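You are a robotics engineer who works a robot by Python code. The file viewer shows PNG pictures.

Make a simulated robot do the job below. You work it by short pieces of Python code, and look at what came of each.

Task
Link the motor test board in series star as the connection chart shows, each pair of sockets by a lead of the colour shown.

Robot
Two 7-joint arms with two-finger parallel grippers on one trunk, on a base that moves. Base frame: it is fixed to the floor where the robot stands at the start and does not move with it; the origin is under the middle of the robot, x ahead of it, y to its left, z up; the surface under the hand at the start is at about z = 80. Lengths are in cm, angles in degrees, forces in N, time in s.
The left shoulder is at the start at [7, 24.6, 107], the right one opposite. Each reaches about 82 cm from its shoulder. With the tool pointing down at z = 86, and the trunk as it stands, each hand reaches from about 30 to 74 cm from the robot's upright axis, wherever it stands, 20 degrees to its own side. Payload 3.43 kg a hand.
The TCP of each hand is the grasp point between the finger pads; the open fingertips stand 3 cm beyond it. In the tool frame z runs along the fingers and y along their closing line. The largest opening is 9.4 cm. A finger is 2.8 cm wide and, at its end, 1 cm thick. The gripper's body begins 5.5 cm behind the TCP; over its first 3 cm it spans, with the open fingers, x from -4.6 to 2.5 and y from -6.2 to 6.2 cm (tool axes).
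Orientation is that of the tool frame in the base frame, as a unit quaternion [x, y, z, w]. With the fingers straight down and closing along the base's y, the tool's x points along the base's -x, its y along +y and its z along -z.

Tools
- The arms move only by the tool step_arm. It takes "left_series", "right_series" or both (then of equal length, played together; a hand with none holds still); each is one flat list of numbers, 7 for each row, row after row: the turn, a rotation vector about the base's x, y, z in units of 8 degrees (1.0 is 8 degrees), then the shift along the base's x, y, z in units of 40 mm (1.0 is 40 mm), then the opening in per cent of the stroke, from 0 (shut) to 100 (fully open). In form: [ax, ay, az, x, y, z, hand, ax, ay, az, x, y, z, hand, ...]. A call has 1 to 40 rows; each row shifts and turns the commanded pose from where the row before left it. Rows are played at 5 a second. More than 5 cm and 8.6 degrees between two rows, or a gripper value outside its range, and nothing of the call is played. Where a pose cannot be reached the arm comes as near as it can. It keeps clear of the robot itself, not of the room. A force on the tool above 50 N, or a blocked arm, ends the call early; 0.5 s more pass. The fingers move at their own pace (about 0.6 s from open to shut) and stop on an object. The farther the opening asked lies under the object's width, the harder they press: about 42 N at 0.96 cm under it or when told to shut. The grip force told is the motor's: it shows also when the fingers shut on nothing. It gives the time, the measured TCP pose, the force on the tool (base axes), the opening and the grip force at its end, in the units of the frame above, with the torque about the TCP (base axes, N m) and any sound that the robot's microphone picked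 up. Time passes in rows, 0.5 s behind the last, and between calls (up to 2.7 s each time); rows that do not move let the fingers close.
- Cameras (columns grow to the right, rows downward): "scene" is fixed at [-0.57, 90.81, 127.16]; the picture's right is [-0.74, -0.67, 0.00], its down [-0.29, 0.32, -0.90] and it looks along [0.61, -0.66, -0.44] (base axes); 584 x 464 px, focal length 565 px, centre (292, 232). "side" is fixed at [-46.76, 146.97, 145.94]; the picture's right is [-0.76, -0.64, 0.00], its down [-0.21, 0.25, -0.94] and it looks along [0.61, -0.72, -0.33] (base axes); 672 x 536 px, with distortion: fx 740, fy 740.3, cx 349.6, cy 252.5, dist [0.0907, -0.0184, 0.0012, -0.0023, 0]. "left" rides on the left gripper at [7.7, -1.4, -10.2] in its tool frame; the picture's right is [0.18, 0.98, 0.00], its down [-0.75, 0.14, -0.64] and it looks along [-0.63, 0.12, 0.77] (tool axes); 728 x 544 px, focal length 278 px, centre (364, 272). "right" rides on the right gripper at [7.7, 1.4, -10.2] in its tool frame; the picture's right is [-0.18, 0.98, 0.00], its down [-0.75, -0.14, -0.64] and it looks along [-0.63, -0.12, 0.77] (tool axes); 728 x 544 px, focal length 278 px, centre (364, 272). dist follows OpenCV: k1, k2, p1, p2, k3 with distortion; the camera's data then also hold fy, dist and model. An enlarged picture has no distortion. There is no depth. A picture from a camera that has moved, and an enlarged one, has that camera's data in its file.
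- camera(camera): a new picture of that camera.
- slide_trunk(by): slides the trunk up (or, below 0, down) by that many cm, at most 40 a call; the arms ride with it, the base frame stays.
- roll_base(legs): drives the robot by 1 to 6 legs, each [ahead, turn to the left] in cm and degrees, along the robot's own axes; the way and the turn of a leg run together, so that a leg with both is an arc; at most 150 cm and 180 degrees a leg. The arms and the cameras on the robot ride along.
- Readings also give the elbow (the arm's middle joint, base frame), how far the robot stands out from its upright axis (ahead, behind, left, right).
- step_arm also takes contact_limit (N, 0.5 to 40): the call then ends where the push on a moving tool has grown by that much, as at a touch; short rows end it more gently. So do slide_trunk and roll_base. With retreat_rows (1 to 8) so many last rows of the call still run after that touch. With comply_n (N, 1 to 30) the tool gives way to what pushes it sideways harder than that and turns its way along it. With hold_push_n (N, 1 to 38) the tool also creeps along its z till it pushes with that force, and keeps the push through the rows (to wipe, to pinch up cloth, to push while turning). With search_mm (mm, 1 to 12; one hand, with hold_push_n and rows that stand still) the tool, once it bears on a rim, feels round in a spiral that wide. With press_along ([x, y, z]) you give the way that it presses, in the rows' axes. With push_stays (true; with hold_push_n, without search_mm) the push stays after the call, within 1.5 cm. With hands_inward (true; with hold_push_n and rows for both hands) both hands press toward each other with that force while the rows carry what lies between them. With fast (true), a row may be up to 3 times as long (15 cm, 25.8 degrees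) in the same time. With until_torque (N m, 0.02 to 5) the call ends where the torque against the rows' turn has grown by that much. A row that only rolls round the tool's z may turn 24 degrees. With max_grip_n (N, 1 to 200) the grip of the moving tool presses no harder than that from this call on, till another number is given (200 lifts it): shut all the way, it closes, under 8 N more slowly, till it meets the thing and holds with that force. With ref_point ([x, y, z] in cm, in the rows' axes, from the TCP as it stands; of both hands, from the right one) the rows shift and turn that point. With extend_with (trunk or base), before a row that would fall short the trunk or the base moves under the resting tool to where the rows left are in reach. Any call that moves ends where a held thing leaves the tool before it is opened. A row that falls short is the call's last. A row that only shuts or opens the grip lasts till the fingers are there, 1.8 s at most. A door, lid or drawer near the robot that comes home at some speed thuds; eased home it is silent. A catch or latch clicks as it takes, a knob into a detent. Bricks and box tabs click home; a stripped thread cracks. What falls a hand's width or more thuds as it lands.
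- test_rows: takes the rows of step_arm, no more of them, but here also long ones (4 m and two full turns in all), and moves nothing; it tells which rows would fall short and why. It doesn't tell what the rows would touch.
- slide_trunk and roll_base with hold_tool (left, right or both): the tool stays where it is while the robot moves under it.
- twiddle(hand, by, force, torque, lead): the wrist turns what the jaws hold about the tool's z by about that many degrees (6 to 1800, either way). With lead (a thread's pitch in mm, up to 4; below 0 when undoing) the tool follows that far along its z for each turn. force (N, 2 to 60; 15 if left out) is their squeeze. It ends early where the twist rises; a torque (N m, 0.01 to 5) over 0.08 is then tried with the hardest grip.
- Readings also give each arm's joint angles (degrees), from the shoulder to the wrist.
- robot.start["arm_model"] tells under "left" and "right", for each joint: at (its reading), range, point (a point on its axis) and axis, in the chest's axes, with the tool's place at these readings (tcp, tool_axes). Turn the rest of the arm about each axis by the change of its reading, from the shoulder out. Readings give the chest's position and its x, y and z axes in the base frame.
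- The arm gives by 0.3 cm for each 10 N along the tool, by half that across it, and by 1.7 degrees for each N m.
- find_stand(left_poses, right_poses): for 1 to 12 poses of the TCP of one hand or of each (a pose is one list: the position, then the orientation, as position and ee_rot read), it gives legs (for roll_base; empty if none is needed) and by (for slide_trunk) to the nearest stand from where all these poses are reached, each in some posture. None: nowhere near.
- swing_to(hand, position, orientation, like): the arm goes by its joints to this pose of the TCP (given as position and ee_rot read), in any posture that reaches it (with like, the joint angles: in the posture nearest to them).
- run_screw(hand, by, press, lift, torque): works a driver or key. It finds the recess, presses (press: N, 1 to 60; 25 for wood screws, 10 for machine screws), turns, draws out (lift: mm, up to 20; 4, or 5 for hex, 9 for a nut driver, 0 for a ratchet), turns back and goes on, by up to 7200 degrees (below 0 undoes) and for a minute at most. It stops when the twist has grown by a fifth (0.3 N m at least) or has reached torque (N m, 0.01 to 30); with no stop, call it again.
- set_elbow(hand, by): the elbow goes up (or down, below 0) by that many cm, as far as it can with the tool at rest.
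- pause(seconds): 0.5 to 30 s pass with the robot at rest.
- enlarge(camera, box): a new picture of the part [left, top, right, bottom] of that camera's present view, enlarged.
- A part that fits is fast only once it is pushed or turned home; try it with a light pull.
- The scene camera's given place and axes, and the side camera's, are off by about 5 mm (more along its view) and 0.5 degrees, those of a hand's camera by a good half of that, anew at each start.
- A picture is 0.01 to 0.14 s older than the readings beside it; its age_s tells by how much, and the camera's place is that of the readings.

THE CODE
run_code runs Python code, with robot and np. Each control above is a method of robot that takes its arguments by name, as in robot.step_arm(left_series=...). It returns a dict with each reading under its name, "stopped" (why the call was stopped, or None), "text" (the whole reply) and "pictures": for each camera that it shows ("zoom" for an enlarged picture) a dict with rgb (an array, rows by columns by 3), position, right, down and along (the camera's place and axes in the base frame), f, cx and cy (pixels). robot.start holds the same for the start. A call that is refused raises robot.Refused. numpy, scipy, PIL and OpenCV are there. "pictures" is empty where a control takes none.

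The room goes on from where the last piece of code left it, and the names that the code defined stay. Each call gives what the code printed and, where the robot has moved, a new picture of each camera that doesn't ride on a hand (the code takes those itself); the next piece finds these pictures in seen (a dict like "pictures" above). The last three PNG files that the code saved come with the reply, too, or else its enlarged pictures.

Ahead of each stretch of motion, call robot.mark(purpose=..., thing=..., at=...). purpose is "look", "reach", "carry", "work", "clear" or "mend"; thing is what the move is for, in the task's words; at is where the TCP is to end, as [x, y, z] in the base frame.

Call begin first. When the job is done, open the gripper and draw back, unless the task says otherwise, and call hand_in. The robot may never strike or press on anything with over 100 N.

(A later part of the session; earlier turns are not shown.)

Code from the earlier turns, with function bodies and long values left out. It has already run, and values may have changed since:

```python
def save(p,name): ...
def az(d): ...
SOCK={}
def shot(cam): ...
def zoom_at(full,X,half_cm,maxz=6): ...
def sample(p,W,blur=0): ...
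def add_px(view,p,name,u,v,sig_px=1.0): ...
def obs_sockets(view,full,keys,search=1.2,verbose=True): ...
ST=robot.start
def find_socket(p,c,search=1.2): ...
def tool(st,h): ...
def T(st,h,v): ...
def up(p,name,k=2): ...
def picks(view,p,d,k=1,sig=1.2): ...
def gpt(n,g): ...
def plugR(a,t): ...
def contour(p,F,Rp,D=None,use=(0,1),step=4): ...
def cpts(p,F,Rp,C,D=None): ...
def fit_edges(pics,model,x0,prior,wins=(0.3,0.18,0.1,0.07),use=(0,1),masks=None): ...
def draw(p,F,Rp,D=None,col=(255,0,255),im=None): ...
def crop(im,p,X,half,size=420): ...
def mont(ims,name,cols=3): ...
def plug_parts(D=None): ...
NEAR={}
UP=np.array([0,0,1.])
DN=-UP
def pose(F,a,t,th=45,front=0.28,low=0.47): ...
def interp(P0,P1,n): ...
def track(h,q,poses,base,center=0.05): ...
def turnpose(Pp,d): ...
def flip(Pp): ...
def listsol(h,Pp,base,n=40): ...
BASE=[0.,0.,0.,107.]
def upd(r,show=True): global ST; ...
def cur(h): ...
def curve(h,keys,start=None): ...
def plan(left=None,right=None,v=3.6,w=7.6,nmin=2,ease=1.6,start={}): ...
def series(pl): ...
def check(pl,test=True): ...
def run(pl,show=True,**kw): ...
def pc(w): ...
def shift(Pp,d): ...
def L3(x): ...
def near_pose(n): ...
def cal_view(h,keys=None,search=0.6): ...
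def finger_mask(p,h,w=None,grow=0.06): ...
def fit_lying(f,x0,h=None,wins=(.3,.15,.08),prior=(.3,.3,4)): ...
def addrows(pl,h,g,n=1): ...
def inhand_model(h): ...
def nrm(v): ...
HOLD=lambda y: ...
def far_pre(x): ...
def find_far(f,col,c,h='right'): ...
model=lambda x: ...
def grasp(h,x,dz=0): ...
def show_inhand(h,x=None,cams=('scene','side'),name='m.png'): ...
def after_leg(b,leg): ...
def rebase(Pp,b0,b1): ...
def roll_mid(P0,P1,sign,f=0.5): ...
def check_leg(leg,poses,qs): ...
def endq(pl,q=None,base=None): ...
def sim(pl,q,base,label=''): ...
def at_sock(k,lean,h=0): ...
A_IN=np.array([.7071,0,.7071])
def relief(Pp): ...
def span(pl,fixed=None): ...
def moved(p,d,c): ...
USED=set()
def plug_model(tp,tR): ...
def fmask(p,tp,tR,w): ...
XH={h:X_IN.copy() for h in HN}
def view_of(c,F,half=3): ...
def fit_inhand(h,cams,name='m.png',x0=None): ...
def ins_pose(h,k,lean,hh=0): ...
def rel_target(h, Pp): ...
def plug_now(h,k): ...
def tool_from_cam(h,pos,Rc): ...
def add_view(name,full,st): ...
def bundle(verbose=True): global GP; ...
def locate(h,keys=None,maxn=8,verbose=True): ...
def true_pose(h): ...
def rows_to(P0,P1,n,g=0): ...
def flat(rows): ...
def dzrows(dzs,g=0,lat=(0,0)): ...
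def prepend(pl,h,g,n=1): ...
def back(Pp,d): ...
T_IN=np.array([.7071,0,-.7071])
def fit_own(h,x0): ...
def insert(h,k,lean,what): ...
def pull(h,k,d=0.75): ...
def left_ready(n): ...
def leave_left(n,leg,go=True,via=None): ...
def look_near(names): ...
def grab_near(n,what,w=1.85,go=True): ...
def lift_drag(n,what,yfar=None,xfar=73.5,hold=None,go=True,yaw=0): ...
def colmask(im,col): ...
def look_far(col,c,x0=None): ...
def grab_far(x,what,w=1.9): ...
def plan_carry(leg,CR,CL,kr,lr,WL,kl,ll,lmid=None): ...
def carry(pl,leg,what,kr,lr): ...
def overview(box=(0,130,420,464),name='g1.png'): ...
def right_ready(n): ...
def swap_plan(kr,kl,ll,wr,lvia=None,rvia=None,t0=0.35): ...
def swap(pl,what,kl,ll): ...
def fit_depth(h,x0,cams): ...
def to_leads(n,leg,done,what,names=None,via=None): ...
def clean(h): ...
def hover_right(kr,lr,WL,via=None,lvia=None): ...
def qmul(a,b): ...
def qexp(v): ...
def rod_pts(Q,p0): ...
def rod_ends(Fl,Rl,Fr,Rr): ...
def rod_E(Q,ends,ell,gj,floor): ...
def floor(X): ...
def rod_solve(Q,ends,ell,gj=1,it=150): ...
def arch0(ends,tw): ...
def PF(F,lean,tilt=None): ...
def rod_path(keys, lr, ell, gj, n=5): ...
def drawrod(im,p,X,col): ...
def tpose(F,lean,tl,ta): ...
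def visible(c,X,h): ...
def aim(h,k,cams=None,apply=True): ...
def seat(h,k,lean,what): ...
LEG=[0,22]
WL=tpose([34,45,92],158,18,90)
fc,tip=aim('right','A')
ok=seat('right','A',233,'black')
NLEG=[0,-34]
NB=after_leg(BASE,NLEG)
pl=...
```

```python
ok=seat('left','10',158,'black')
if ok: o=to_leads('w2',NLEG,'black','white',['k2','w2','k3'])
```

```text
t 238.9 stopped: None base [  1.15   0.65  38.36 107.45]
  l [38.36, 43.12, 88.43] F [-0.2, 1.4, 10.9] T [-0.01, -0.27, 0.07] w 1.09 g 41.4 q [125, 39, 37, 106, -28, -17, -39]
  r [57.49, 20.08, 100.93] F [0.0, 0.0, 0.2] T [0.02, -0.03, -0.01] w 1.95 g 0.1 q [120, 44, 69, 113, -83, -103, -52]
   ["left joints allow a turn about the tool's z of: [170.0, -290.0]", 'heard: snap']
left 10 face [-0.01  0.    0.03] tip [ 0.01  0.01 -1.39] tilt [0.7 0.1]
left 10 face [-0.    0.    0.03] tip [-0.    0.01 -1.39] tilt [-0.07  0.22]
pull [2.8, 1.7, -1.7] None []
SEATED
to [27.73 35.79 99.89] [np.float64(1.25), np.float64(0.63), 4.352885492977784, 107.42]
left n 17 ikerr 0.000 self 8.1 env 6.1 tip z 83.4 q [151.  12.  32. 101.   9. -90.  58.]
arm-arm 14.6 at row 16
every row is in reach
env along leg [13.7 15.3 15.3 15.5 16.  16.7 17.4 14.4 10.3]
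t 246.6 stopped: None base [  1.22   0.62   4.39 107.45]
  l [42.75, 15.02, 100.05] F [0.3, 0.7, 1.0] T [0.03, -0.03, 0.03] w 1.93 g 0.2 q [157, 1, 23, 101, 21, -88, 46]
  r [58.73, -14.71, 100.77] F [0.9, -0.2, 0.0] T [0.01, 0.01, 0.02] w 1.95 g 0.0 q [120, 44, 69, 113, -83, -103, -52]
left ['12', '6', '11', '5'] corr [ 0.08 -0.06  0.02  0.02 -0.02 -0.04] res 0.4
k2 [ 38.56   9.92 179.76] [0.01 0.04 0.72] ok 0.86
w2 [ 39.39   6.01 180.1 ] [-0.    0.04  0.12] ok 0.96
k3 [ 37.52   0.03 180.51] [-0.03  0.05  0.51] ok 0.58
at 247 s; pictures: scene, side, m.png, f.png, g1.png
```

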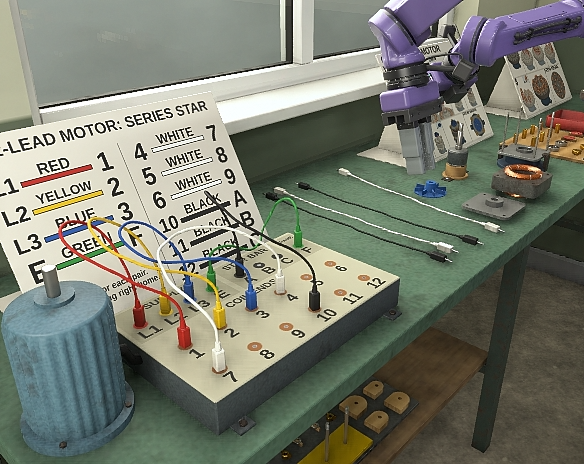

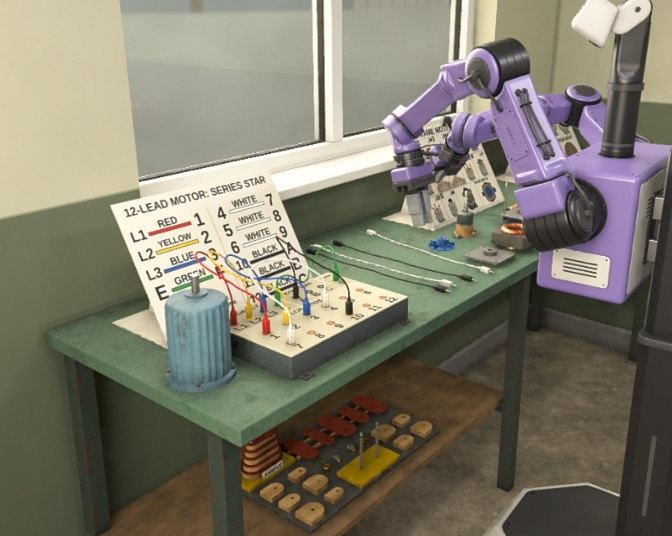

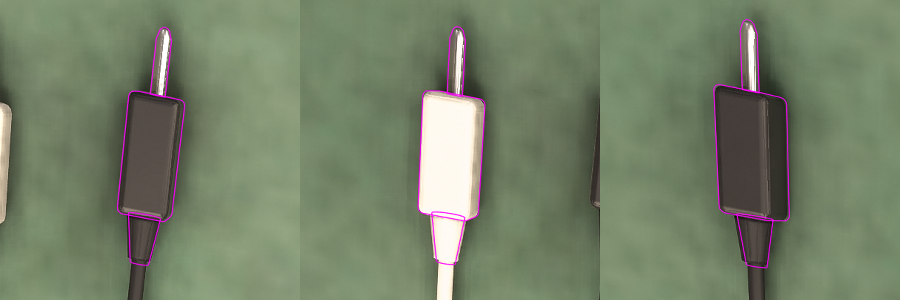

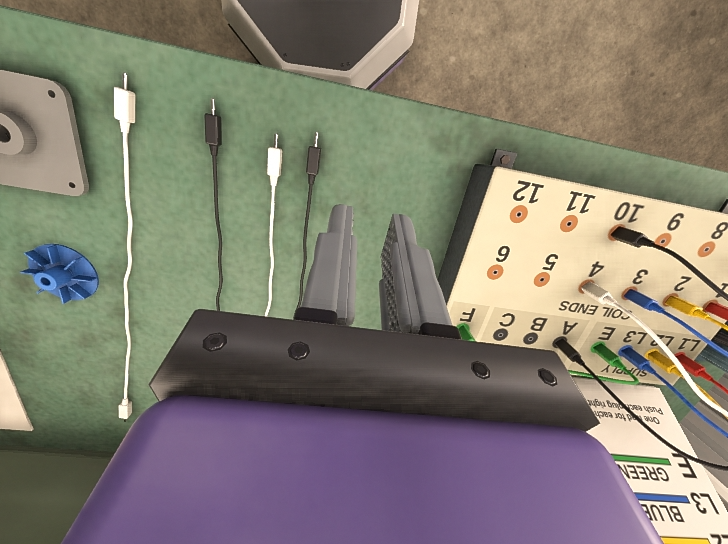

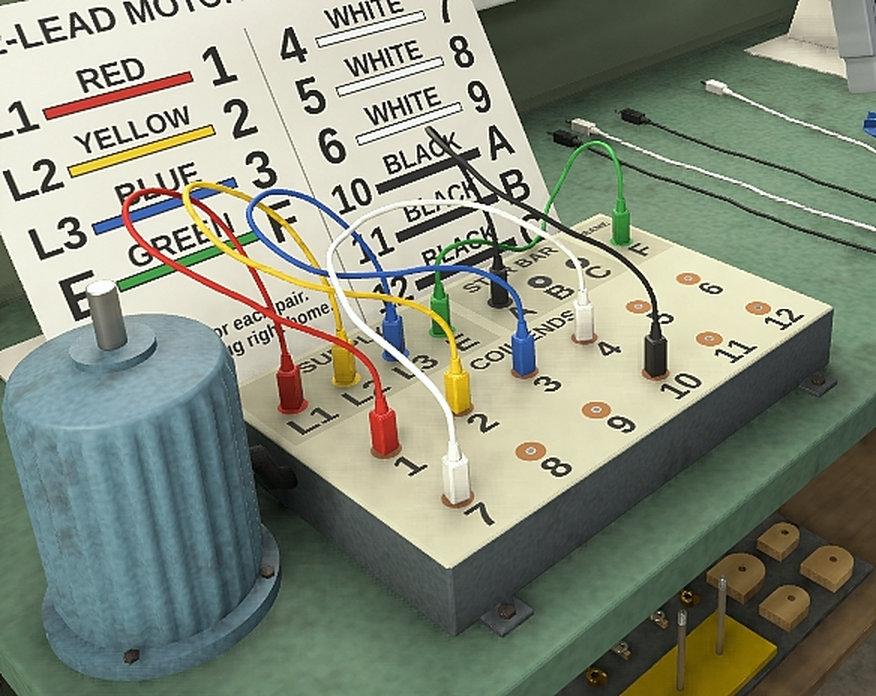

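```python
NEAR['w2']=o['w2'];NEAR['k2']=o['k2']
r=grab_near('w2','white',2.1)
assert 0.95<ST['left_width']<1.2
xf=lift_drag('w2','white',yfar=6.1,xfar=73.7);print(ST['right_elbow'])
```

```text
left n 12 ikerr 0.000 self 4.9 env 5.4 tip z 80.2 q [ 109.   -4.   38.   70.   20. -109.   69.]
arm-arm 9.1 at row 5
every row is in reach
t 249.6 stopped: None base [  1.17   0.64   4.41 107.4 ]
  l [42.8, 6.06, 83.24] F [-1.1, -1.5, 1.4] T [-0.01, 0.02, 0.01] w 1.07 g 41.7 q [114, -12, 26, 69, 33, -107, 60]
  r [58.73, -14.71, 100.75] F [-0.1, -0.4, 0.4] T [-0.05, 0.01, 0.03] w 1.95 g 0.0 q [120, 44, 69, 113, -83, -103, -52]
   ["left joints allow a turn about the tool's z of: [300.0, -60.0]"]
left no sockets seen
left own [ 0.55  0.04  4.29 45.    0.63] ok 0.87 s 0.03 t -0.00
off [-0.02 -0.02 -0.08]
left n 15 ikerr 0.000 self 4.2 env 6.3 tip z 81.1 q [147.  26.  43. 130. -26. -46.  49.]
right n 15 ikerr 0.000 self 8.4 env 10.4 tip z 85.7 q [ 101.   10.   67.   82. -102.  -76.  -68.]
arm-arm 7.5 at row 13
every row is in reach
t 253.1 stopped: None base [  1.08   0.68   4.41 107.63]
  l [34.63, 7.58, 92.19] F [-0.3, -0.2, -1.1] T [0.01, -0.02, -0.02] w 1.05 g 41.6 q [159, 11, 34, 130, 3, -38, 21]
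  r [64.81, 6.13, 88.84] F [-0.3, 0.2, -0.4] T [-0.01, 0.04, -0.02] w 1.95 g 0.1 q [99, 11, 71, 82, -104, -79, -68]
   ["left joints allow a turn about the tool's z of: [300.0, -180.0]", "right joints allow a turn about the tool's z of: [280.0, -100.0]"]
far [73.95  5.89 -0.66] [73.9   5.89 -0.66] ok 0.93
[38.73, -23.81, 110.87]
at 253 s; pictures: scene, side, m.png
```

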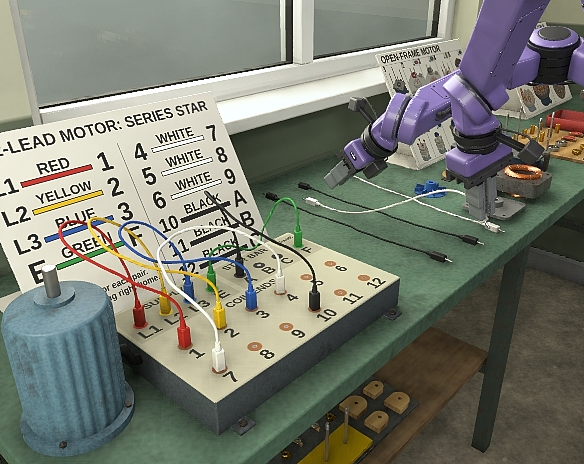

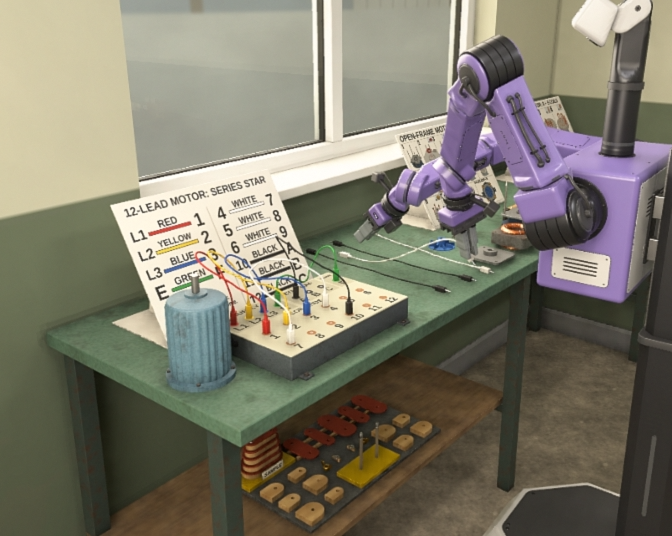

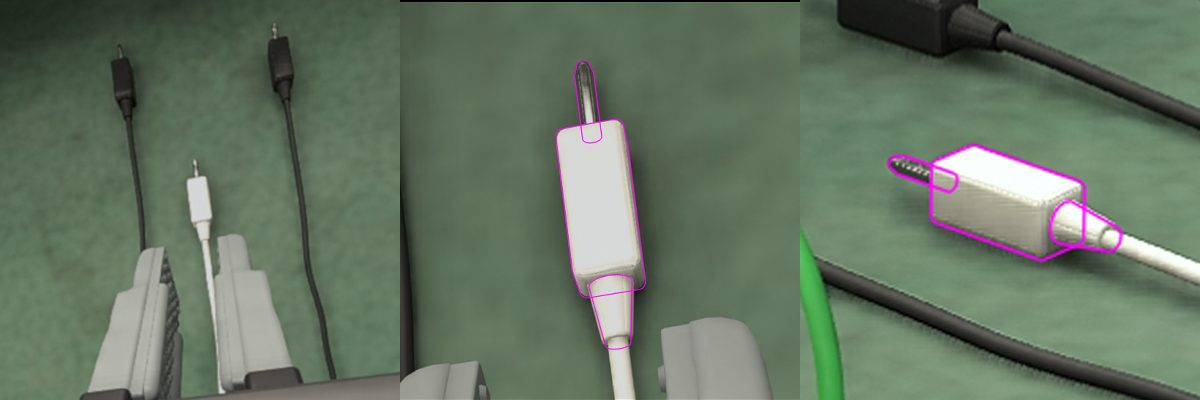

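```python
r=grab_far(xf+[-0.04,0,0],'white',2.1)
LEG=[0,33];CR=pose([46,30,97],DN,az(236));CL=tpose([30,46,97],160,18,35);WL=tpose([35.5,52.5,92.5],167,20,30)
pl=plan_carry(LEG,CR,CL,'5',238,WL,'8',170)
```

```text
right n 9 ikerr 0.000 self 7.1 env 5.4 tip z 80.2 q [  93.    3.   65.   62. -106.  -65.  -78.]
arm-arm 8.0 at row 0
every row is in reach
t 255.5 stopped: None base [  1.09   0.67   4.42 107.61]
  l [34.65, 7.57, 92.19] F [0.0, 0.2, -0.9] T [0.0, 0.0, -0.01] w 1.05 g 41.8 q [159, 11, 34, 130, 3, -38, 21]
  r [70.5, 5.98, 83.31] F [0.8, 0.9, 0.5] T [0.02, 0.01, -0.02] w 1.08 g 41.9 q [91, 4, 69, 63, -108, -67, -78]
   ["right joints allow a turn about the tool's z of: [280.0, -90.0]"]
right own [ 0.56  0.01  4.3  45.   -0.26] ok 0.66 s 0.05 t -0.00
off [ 0.05  0.04 -0.01]
stand [  1.1   0.7  37.4 107.6]
now-frame targets [ 52.3   -0.22 100.39] [ 49.56  25.09 100.69]
left n 23 ikerr 0.000 self 8.4 env 15.7 tip z 87.5 q [131.  65.  56. 107. -28. -71.  -2.]
right n 23 ikerr 0.000 self 7.4 env 6.5 tip z 81.3 q [116.  40.  76. 122. -94. -75.  94.]
arm-arm 9.4 at row 5
every row is in reach
span [35. 29. 26. 24. 21. 19. 19. 22.] max 34.6
env along leg [17.3 17.  16.9 16.3 15.9 15.5 15.4 15.8 16.5]
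hover l n 5 ikerr 0.000 self 15.6 env 11.0 q [120.  52.  57.  89. -29. -69.  -4.] elb [ -7.  52. 116.]
hover r n 5 ikerr 0.000 self 11.9 env 6.7 q [ 103.   29.   71.  109. -111.  -65.   94.] elb [ 49.  -8. 113.]
hover arm-arm 17.8 at row 4
ins r n 3 ikerr 0.000 self 11.8 env 4.9 q [ 101.   28.   70.  108. -115.  -64.   96.] elb [ 50.  -7. 112.]
ins arm-arm 17.8 at row 0
left l n 10 ikerr 0.000 self 15.6 env 6.4 q [109.  54.  56.  96. -57. -32. -13.] elb [ -7.  53. 112.]
left r n 10 ikerr 0.000 self 11.8 env 5.6 q [118.  81.  72. 139. -91. -69.  64.] elb [ 44. -33. 110.]
left arm-arm 17.9 at row 0
at 256 s; pictures: scene, side, m.png
```

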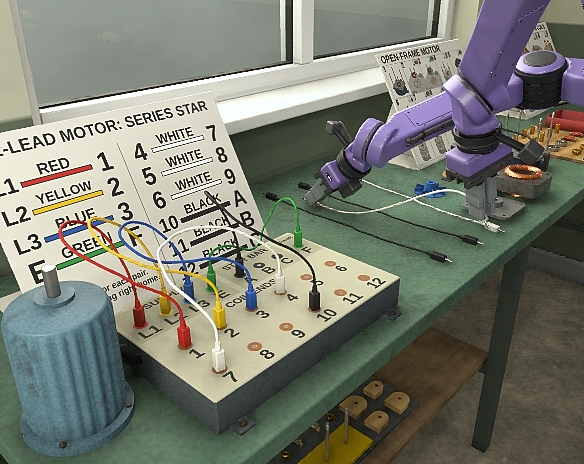

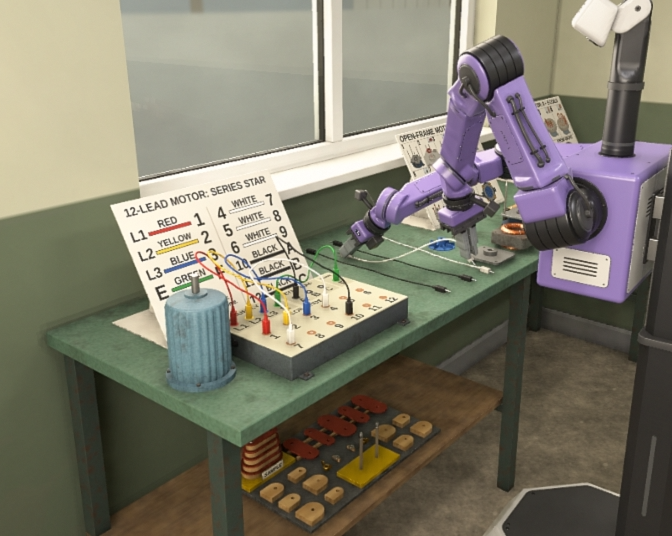

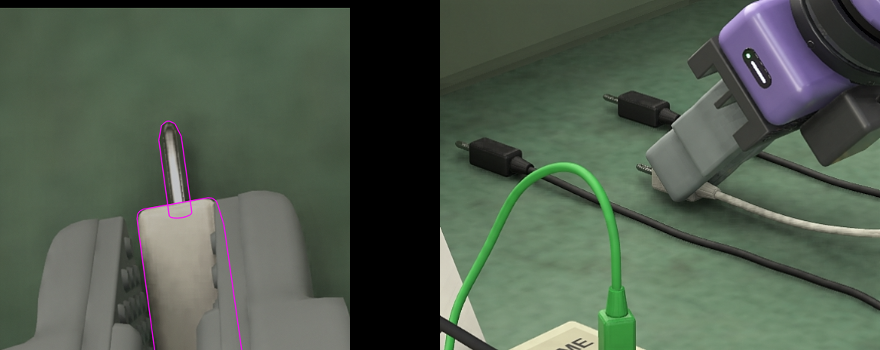

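```python
carry(pl,LEG,'white','5',238)
hover_right('5',238,WL)
aim('right','5');print(ST['right_elbow']);mont([shot('left')['rgb'],shot('right')['rgb']],'f.png')
```

```text
t 263.0 stopped: None base [  1.13   0.71  37.08 107.25]
  l [28.79, 47.32, 100.64] F [0.6, 0.0, -0.5] T [-0.02, 0.0, -0.01] w 1.05 g 41.5 q [154, 50, 25, 108, -9, -60, -20]
  r [44.73, 27.46, 100.45] F [-0.4, 0.4, 1.0] T [0.0, -0.03, 0.01] w 1.08 g 42.1 q [107, 42, 85, 123, -94, -82, 93]
right ['6', '5', '11', 'C', 'B'] corr [ 0.08 -0.05 -0.1  -0.09  0.09  0.02] res 0.6
right own [ 0.57  0.01  4.31 45.   -0.51] ok 0.70 s 0.06 t -0.00
left n 6 ikerr 0.000 self 14.3 env 11.0 tip z 91.0 q [135.  43.  33.  89. -11. -60. -19.]
right n 6 ikerr 0.000 self 12.2 env 6.8 tip z 85.9 q [  97.   30.   78.  109. -111.  -70.   92.]
arm-arm 17.4 at row 3
every row is in reach
span [22. 20.] max 22.1
t 264.8 stopped: None base [  1.15   0.59  37.07 107.  ]
  l [34.01, 53.65, 96.35] F [0.5, 0.1, -0.3] T [0.02, 0.03, 0.02] w 1.05 g 42.1 q [138, 40, 28, 90, -6, -59, -22]
  r [45.91, 34.32, 90.86] F [0.3, -0.4, 0.1] T [0.01, 0.0, -0.01] w 1.08 g 41.8 q [96, 30, 80, 109, -111, -71, 92]
   ["left joints allow a turn about the tool's z of: [180.0, -230.0]", "right joints allow a turn about the tool's z of: [110.0, -330.0]"]
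right ['5', '6', '11', 'C', 'B', '8'] corr [-0.02 -0.1  -0.06 -0.04  0.07  0.01] res 0.7
right own [ 0.57  0.01  4.31 45.   -0.59] ok 0.79 s 0.06 t 0.00
left ['8', '9', '11', '5', '12', '6', 'C'] corr [ 0.03  0.06  0.01 -0.05 -0.02 -0.03] res 0.6
   left dt 0.06 ds -0.01 ok 0.54
right 5 face [0.03 0.05 2.36] tip [0.04 0.06 0.94] tilt [0.23 0.17]
[49.85, -8.42, 109.19]
at 265 s; pictures: scene, side, m.png, f.png
```

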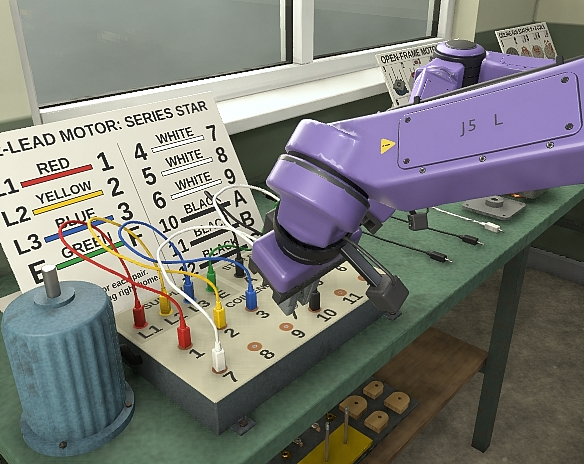

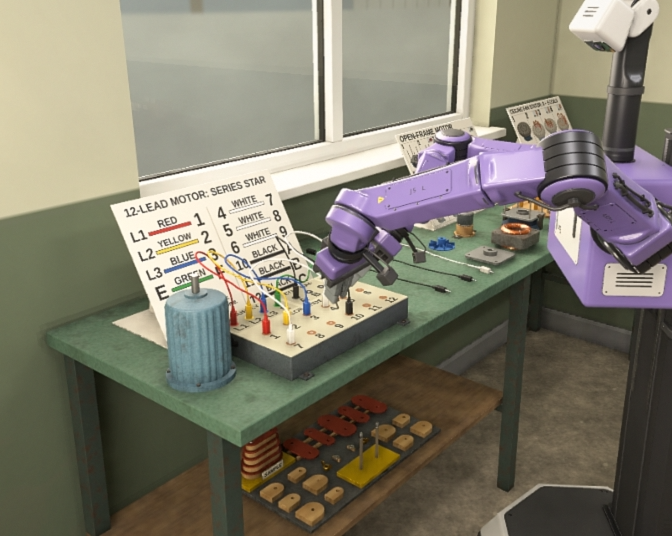

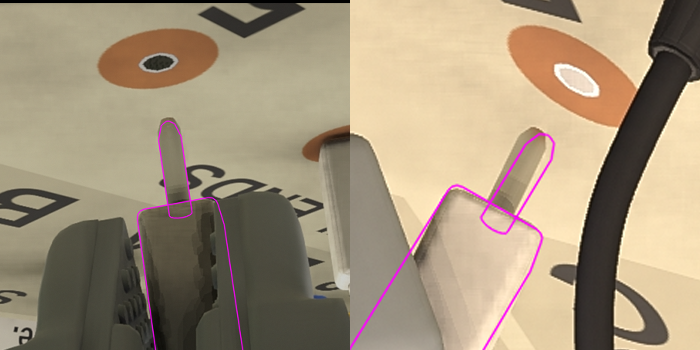

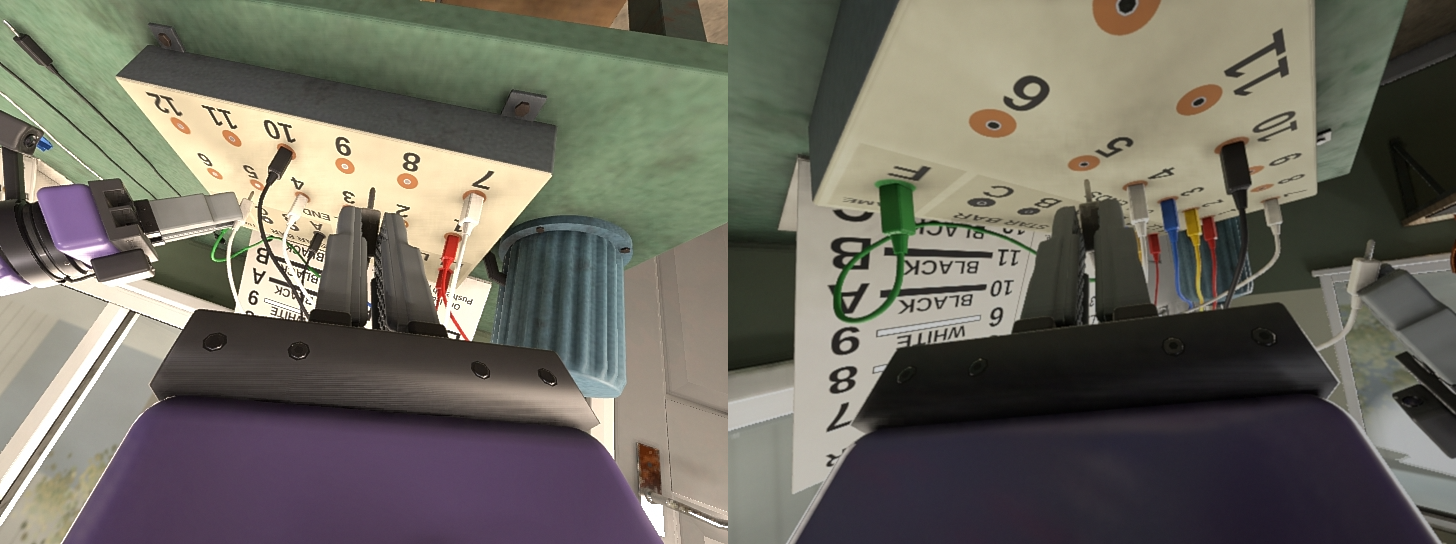

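```python
XH['right'][:3]+=0.06*A_IN+0.05*T_IN
aim('right','5')
```

```text
right ['5', '6', '11', 'C', 'B', '8'] corr [-0.02 -0.1  -0.06 -0.04  0.07  0.01] res 0.7
right own [ 0.6   0.02  4.26 45.   -0.59] ok 0.79 s 0.04 t 0.05
left ['8', '9', '11', '5', '12', '6', 'C'] corr [ 0.03  0.06  0.01 -0.05 -0.02 -0.03] res 0.5
   left dt 0.03 ds -0.01 ok 0.60
right 5 face [-0.    0.01  2.37] tip [0.   0.02 0.95] tilt [0.24 0.17]
at 265 s; pictures: m.png
```

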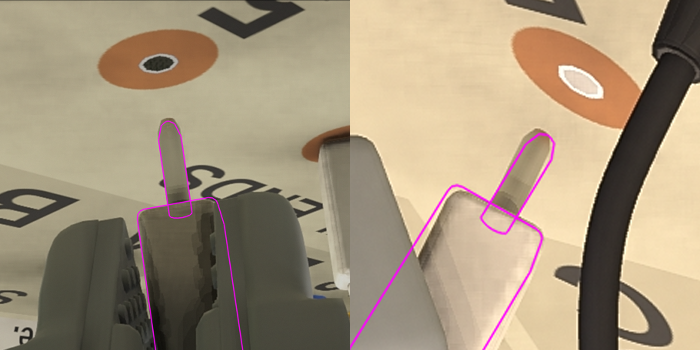

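```python
ok=seat('right','5',238,'white')
NLEG=[0,-28];NB=after_leg(BASE,NLEG);print(np.round(NB,1))
if ok:
    locate('left',verbose=False);XH['left'],_=fit_own('left',XH['left'])
    wr=rebase(pose([62,-12,98],az(-22),UP),NB,BASE)
    pl=swap_plan('5','8',170,wr,rvia=[50,21,99.5],lvia=tpose([38.3,53.1,90.7],169,14,30),t0=0.3);swap(pl,'white','8',170);aim('left','8');overview();print(ST['right_elbow'])
```

```text
t 267.8 stopped: None base [  0.98   0.61  37.07 107.41]
  l [34.01, 53.71, 96.37] F [-0.3, -0.5, 0.5] T [-0.04, -0.04, -0.01] w 1.05 g 42.4 q [138, 40, 28, 90, -6, -58, -23]
  r [45.9, 34.17, 88.52] F [1.9, 3.7, 8.9] T [0.43, -0.22, -0.04] w 1.08 g 42.1 q [92, 31, 79, 108, -117, -69, 92]
   ["right joints allow a turn about the tool's z of: [120.0, -330.0]", 'heard: snap']
right 5 face [ 0.   -0.01  0.17] tip [ 0.02  0.02 -1.25] tilt [0.52 0.9 ]
NOT SEATED
[  1.    0.6   9.1 107.4]
at 268 s; pictures: scene, side, 1565_zoom.png, 1566_zoom.png, 1567_zoom.png
```

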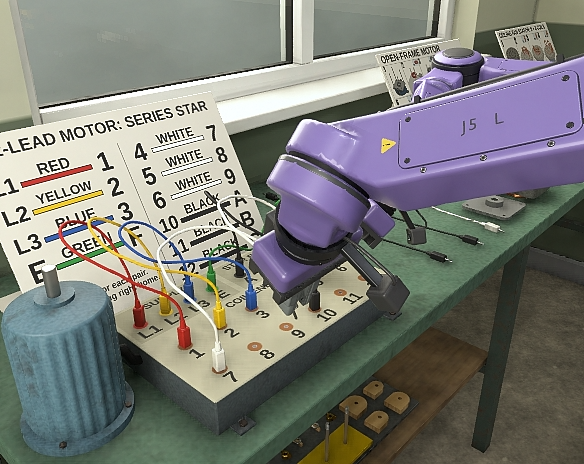

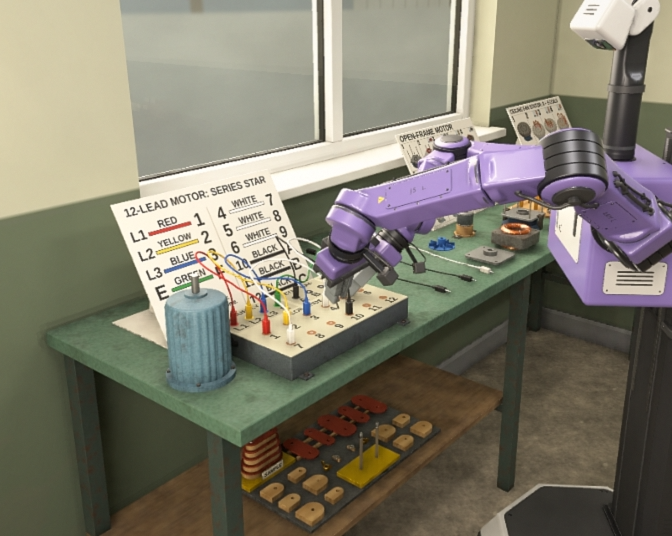

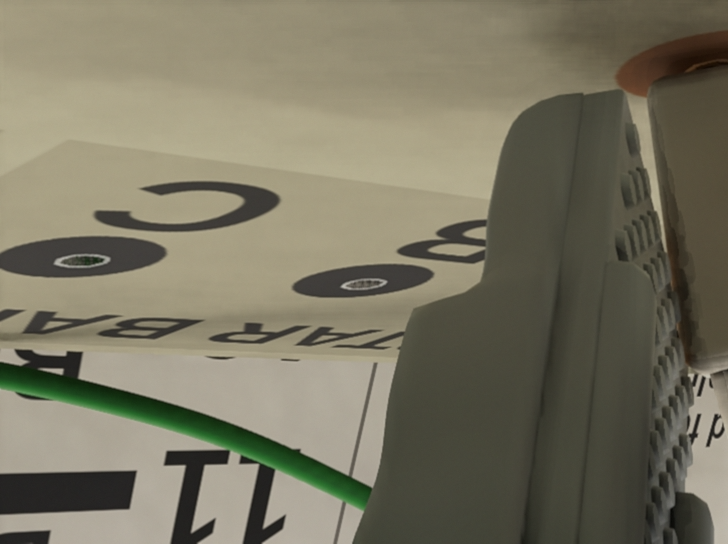

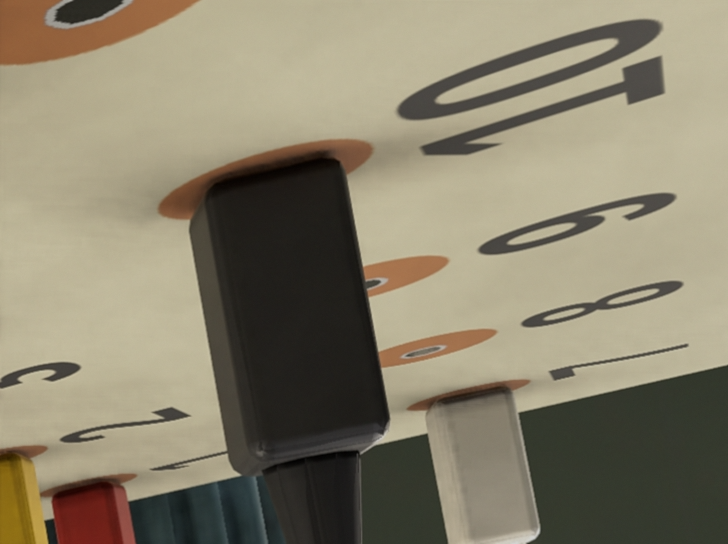

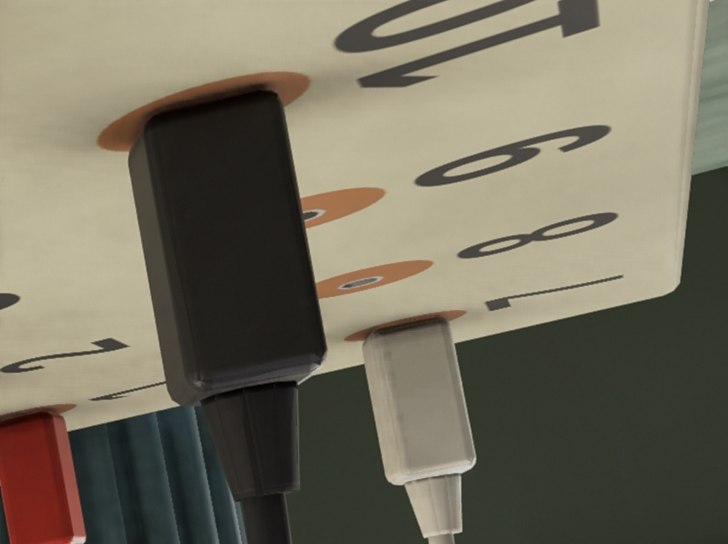

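```python
a=view_of('right',SOCK['5']+[0,0,.6],1.6)['rgb']
r=upd(robot.step_arm(right_series=flat(dzrows([-.15,-.1,0,0])),contact_limit=10));locate('right');fc,_=plug_now('right','5')
b=view_of('right',SOCK['5']+[0,0,.6],1.6)['rgb'];mont([a,b],'m.png')
```

```text
t 268.8 stopped: None base [  0.94   0.56  37.07 107.42]
  l [33.89, 53.54, 96.41] F [-0.3, 0.0, -0.5] T [0.01, 0.02, 0.02] w 1.05 g 41.9 q [138, 40, 28, 90, -6, -58, -23]
  r [45.94, 34.14, 88.48] F [0.3, 3.2, 13.6] T [0.43, -0.27, 0.04] w 1.08 g 41.7 q [92, 31, 79, 108, -117, -69, 92]
   ["right joints allow a turn about the tool's z of: [120.0, -330.0]"]
right ['6', '11', '12', 'C', 'B'] corr [-0.01 -0.04 -0.11 -0.07  0.04 -0.  ] res 0.4
right 5 face [-0.   -0.01  0.08] tip [ 0.02  0.01 -1.34] tilt [0.62 1.  ]
at 269 s; pictures: scene, side, m.png
```

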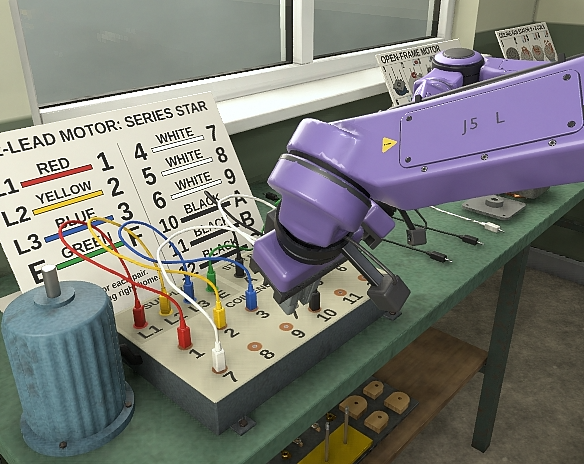

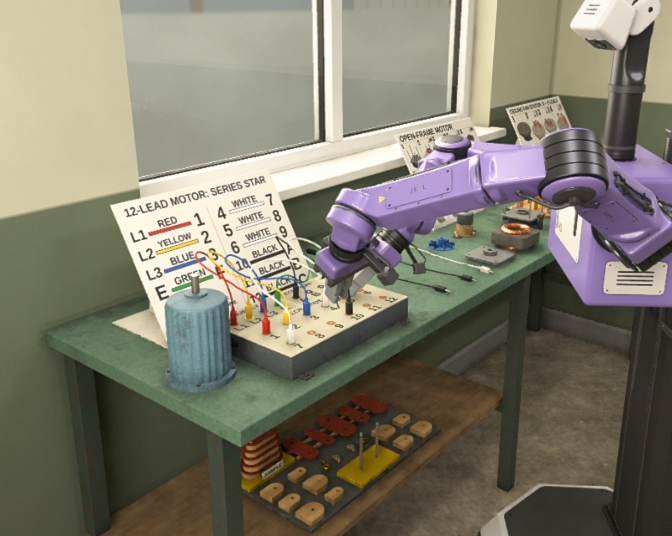

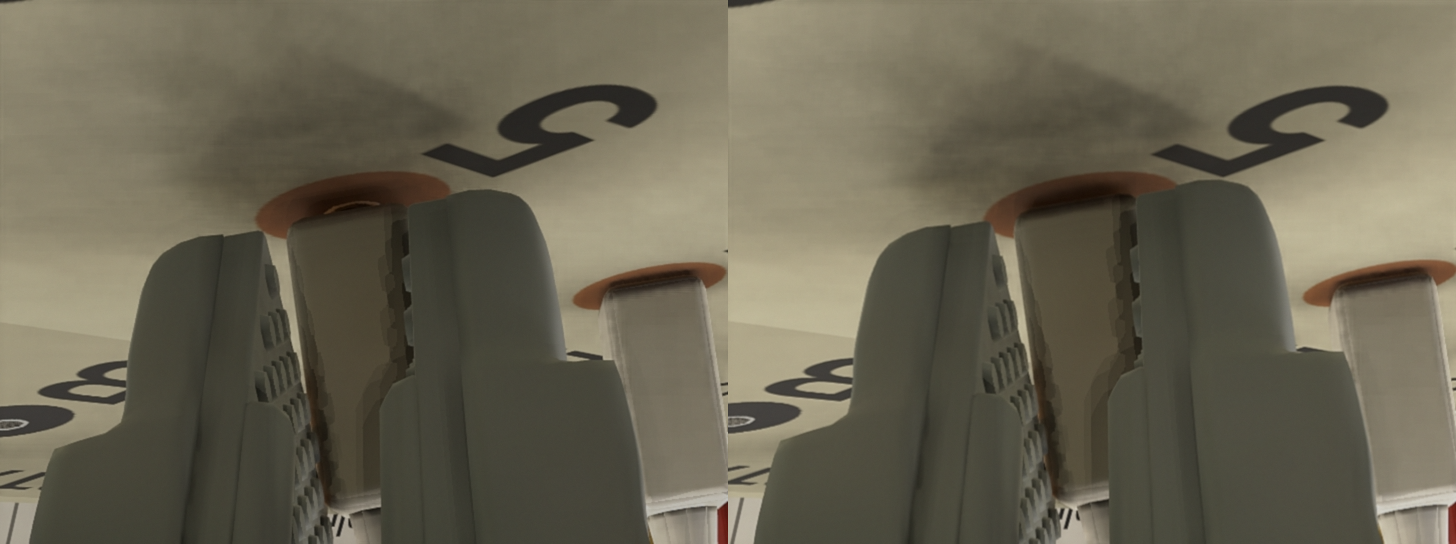

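```python
def insert(h,k,lean,what):
    robot.mark(purpose='work',thing='%s plug into socket %s'%(what,k),at=L3(ins_pose(h,k,lean)[0]))
    lat=az(lean)[:2]*0.04
    rows=rows_to(true_pose(h),ins_pose(h,k,lean,1.8),2)+dzrows([-.2,-.2,-.2,-.25,-.3,-.3,-.3,-.3,-.3,-.2],lat=-lat)+dzrows([0,0])
    r=upd(robot.step_arm(**{h+'_series':flat(rows)},contact_limit=22))
    locate(h,verbose=False);fc,_=plug_now(h,k);return r,fc
def lightpull(h,k,d=0.95):
    r=robot.step_arm(**{h+'_series':flat(dzrows([d*.55,d*.45,0,0]))});upd(r,False);locate(h,verbose=False);fc,_=plug_now(h,k);print('pull',r[h+'_contact_force'],r['stopped'],[l for l in r['text'].split('\n') if 'heard' in l]);return fc
def seat(h,k,lean,what):
    r,fc=insert(h,k,lean,what)
    ok=r['stopped'] is None and fc[2]<0.12 and 'snap' in r['text']
    if ok: ok=lightpull(h,k)[2]<fc[2]+0.035
    if ok: USED.add(k)
    print('SEATED' if ok else 'NOT SEATED');return ok
fc=lightpull('right','5')
if fc[2]<0.11:
    USED.add('5');locate('left',verbose=False);XH['left'],_=fit_own('left',XH['left'])
    wr=rebase(pose([62,-12,98],az(-22),UP),NB,BASE)
    pl=swap_plan('5','8',170,wr,rvia=[50,21,99.5],lvia=tpose([38.3,53.1,90.7],169,14,30),t0=0.3);swap(pl,'white','8',170);aim('left','8');overview();print(ST['right_elbow'])
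```

```text
right 5 face [-0.01 -0.02  0.08] tip [-0.01 -0.02 -1.34] tilt [-0.1  -0.01]
pull [-0.1, 3.4, -2.3] None []
left own [ 0.56  0.02  4.29 45.    0.57] ok 0.88 s 0.04 t 0.00
right to [ 57.54  17.87 100.64]
left n 24 ikerr 0.000 self 13.8 env 8.7 tip z 85.9 q [126.  47.  37.  97. -33. -26. -28.]
right n 24 ikerr 0.000 self 12.2 env 5.0 tip z 83.4 q [ 119.   43.   70.  114.  -81. -108.  -45.]
arm-arm 17.9 at row 1
every row is in reach
max span 21.1
t 275.7 stopped: None base [  1.19   0.73  37.07 107.39]
  l [38.11, 53.71, 90.92] F [-0.1, 0.3, -0.7] T [-0.03, 0.0, 0.0] w 1.05 g 42.1 q [130, 43, 31, 97, -20, -23, -39]
  r [57.5, 17.8, 100.91] F [0.1, -0.5, 0.2] T [0.0, 0.01, -0.01] w 1.94 g 0.1 q [110, 46, 80, 115, -82, -116, -44]
   ["left joints allow a turn about the tool's z of: [170.0, -270.0]", "right joints allow a turn about the tool's z of: [220.0, -130.0]"]
left ['8', '9', '11', '12', '6', 'C'] corr [-0.04  0.11 -0.03 -0.05 -0.05 -0.02] res 0.6
left own [ 0.56  0.02  4.3  45.    0.41] ok 0.89 s 0.05 t 0.00
right ['C', 'B', '9', '8'] corr [-0.05 -0.04  0.08 -0.   -0.02 -0.01] res 0.5
   right dt 0.01 ds -0.01 ok 0.78
   scene dt 0.03 ds 0.00 ok 1.00
   side dt 0.03 ds -0.01 ok 0.81
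left own [ 0.57  0.02  4.28 45.    0.42] ok 0.87 s 0.04 t 0.02
left 8 face [-0.07 -0.07  2.44] tip [-0.07 -0.06  1.02] tilt [0.12 0.07]
[49.55, -16.88, 114.6]
at 276 s; pictures: scene, side, m.png, g1.png
```

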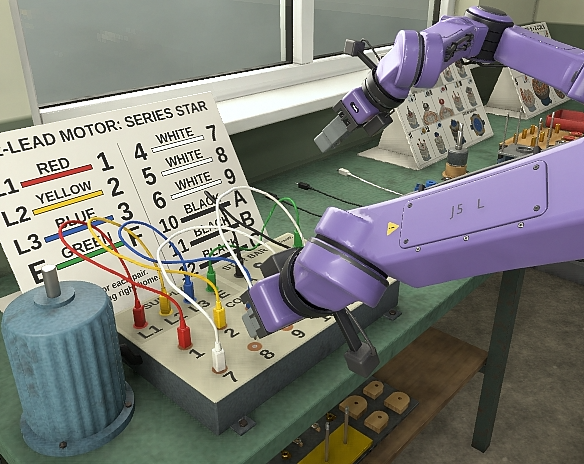

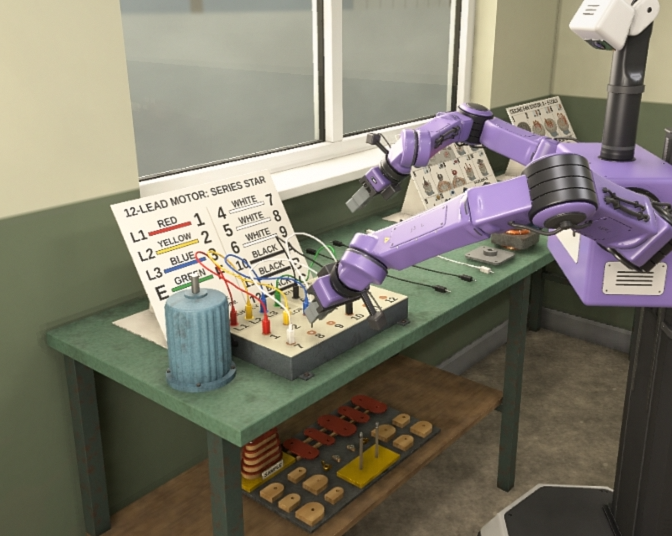

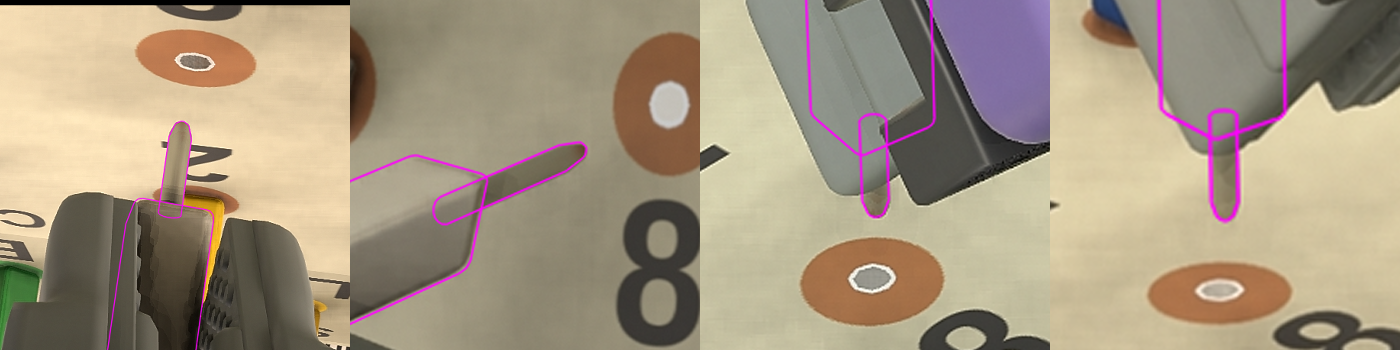

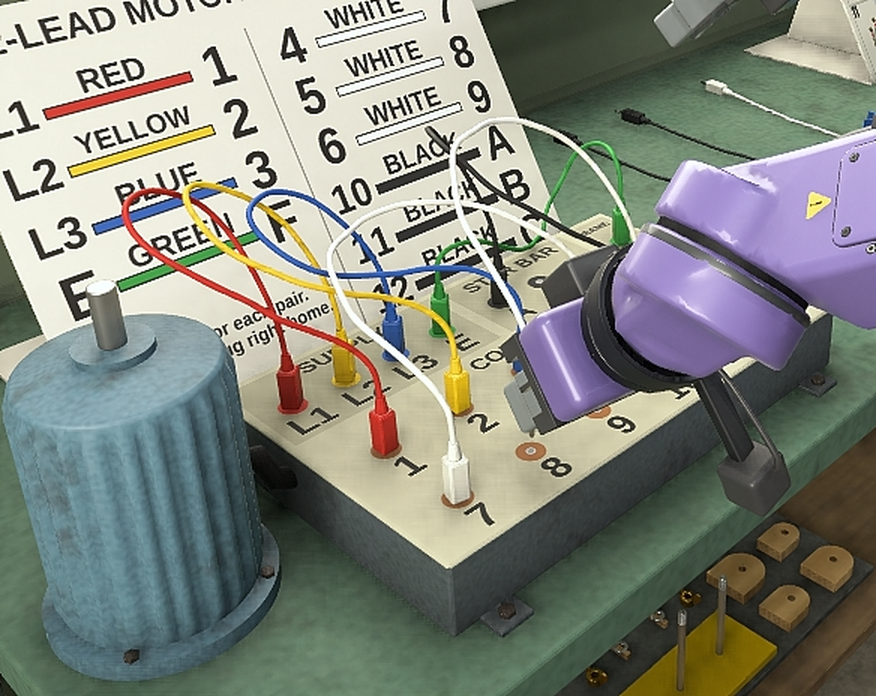

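```python
ok=seat('left','8',170,'white')
if ok: o=to_leads('k2',NLEG,'white','black',['k2','k3'])
```

```text
t 278.6 stopped: None base [  1.1    0.54  37.07 107.44]
  l [38.22, 53.78, 88.42] F [1.5, -0.9, 15.1] T [-0.02, -0.36, -0.03] w 1.05 g 41.6 q [125, 44, 32, 96, -22, -20, -42]
  r [57.48, 17.53, 100.98] F [-0.6, 0.3, -0.1] T [-0.01, 0.0, 0.0] w 1.94 g 0.1 q [110, 46, 80, 115, -82, -116, -44]
   ["left joints allow a turn about the tool's z of: [160.0, -280.0]", 'heard: snap']
left 8 face [ 0.02 -0.01  0.02] tip [ 0.04 -0.01 -1.4 ] tilt [0.9  0.01]
left 8 face [ 0.02 -0.    0.02] tip [ 0.02 -0.01 -1.4 ] tilt [-0.11 -0.2 ]
pull [2.3, -2.6, -2.9] None []
SEATED
to [28.66 35.95 99.89] [np.float64(1.2), np.float64(0.62), 9.05783464613478, 107.33]
left n 15 ikerr 0.000 self 7.3 env 6.3 tip z 83.4 q [153.   8.  29.  99.  12. -91.  49.]
arm-arm 14.8 at row 14
every row is in reach
env along leg [14.6 14.  13.8 13.6 13.6 13.9 14.  14.  14. ]
t 285.8 stopped: None base [  1.15   0.64   9.33 107.36]
  l [41.63, 19.06, 100.09] F [0.4, 0.4, 0.0] T [0.03, -0.03, 0.02] w 1.98 g 0.1 q [158, -2, 21, 100, 23, -89, 39]
  r [58.92, -10.41, 100.91] F [-0.4, 0.7, -0.5] T [-0.02, 0.02, 0.04] w 1.94 g 0.1 q [110, 46, 80, 115, -82, -116, -44]
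left ['12', '6', '11', '9'] corr [-0.03  0.02 -0.04  0.05 -0.01 -0.05] res 0.6
k2 [ 38.55   9.88 179.63] [-0.01 -0.04 -0.13] ok 0.90
k3 [ 37.49  -0.01 180.28] [-0.06  0.    0.27] ok 0.57
at 286 s; pictures: scene, side, m.png, f.png, g1.png
```

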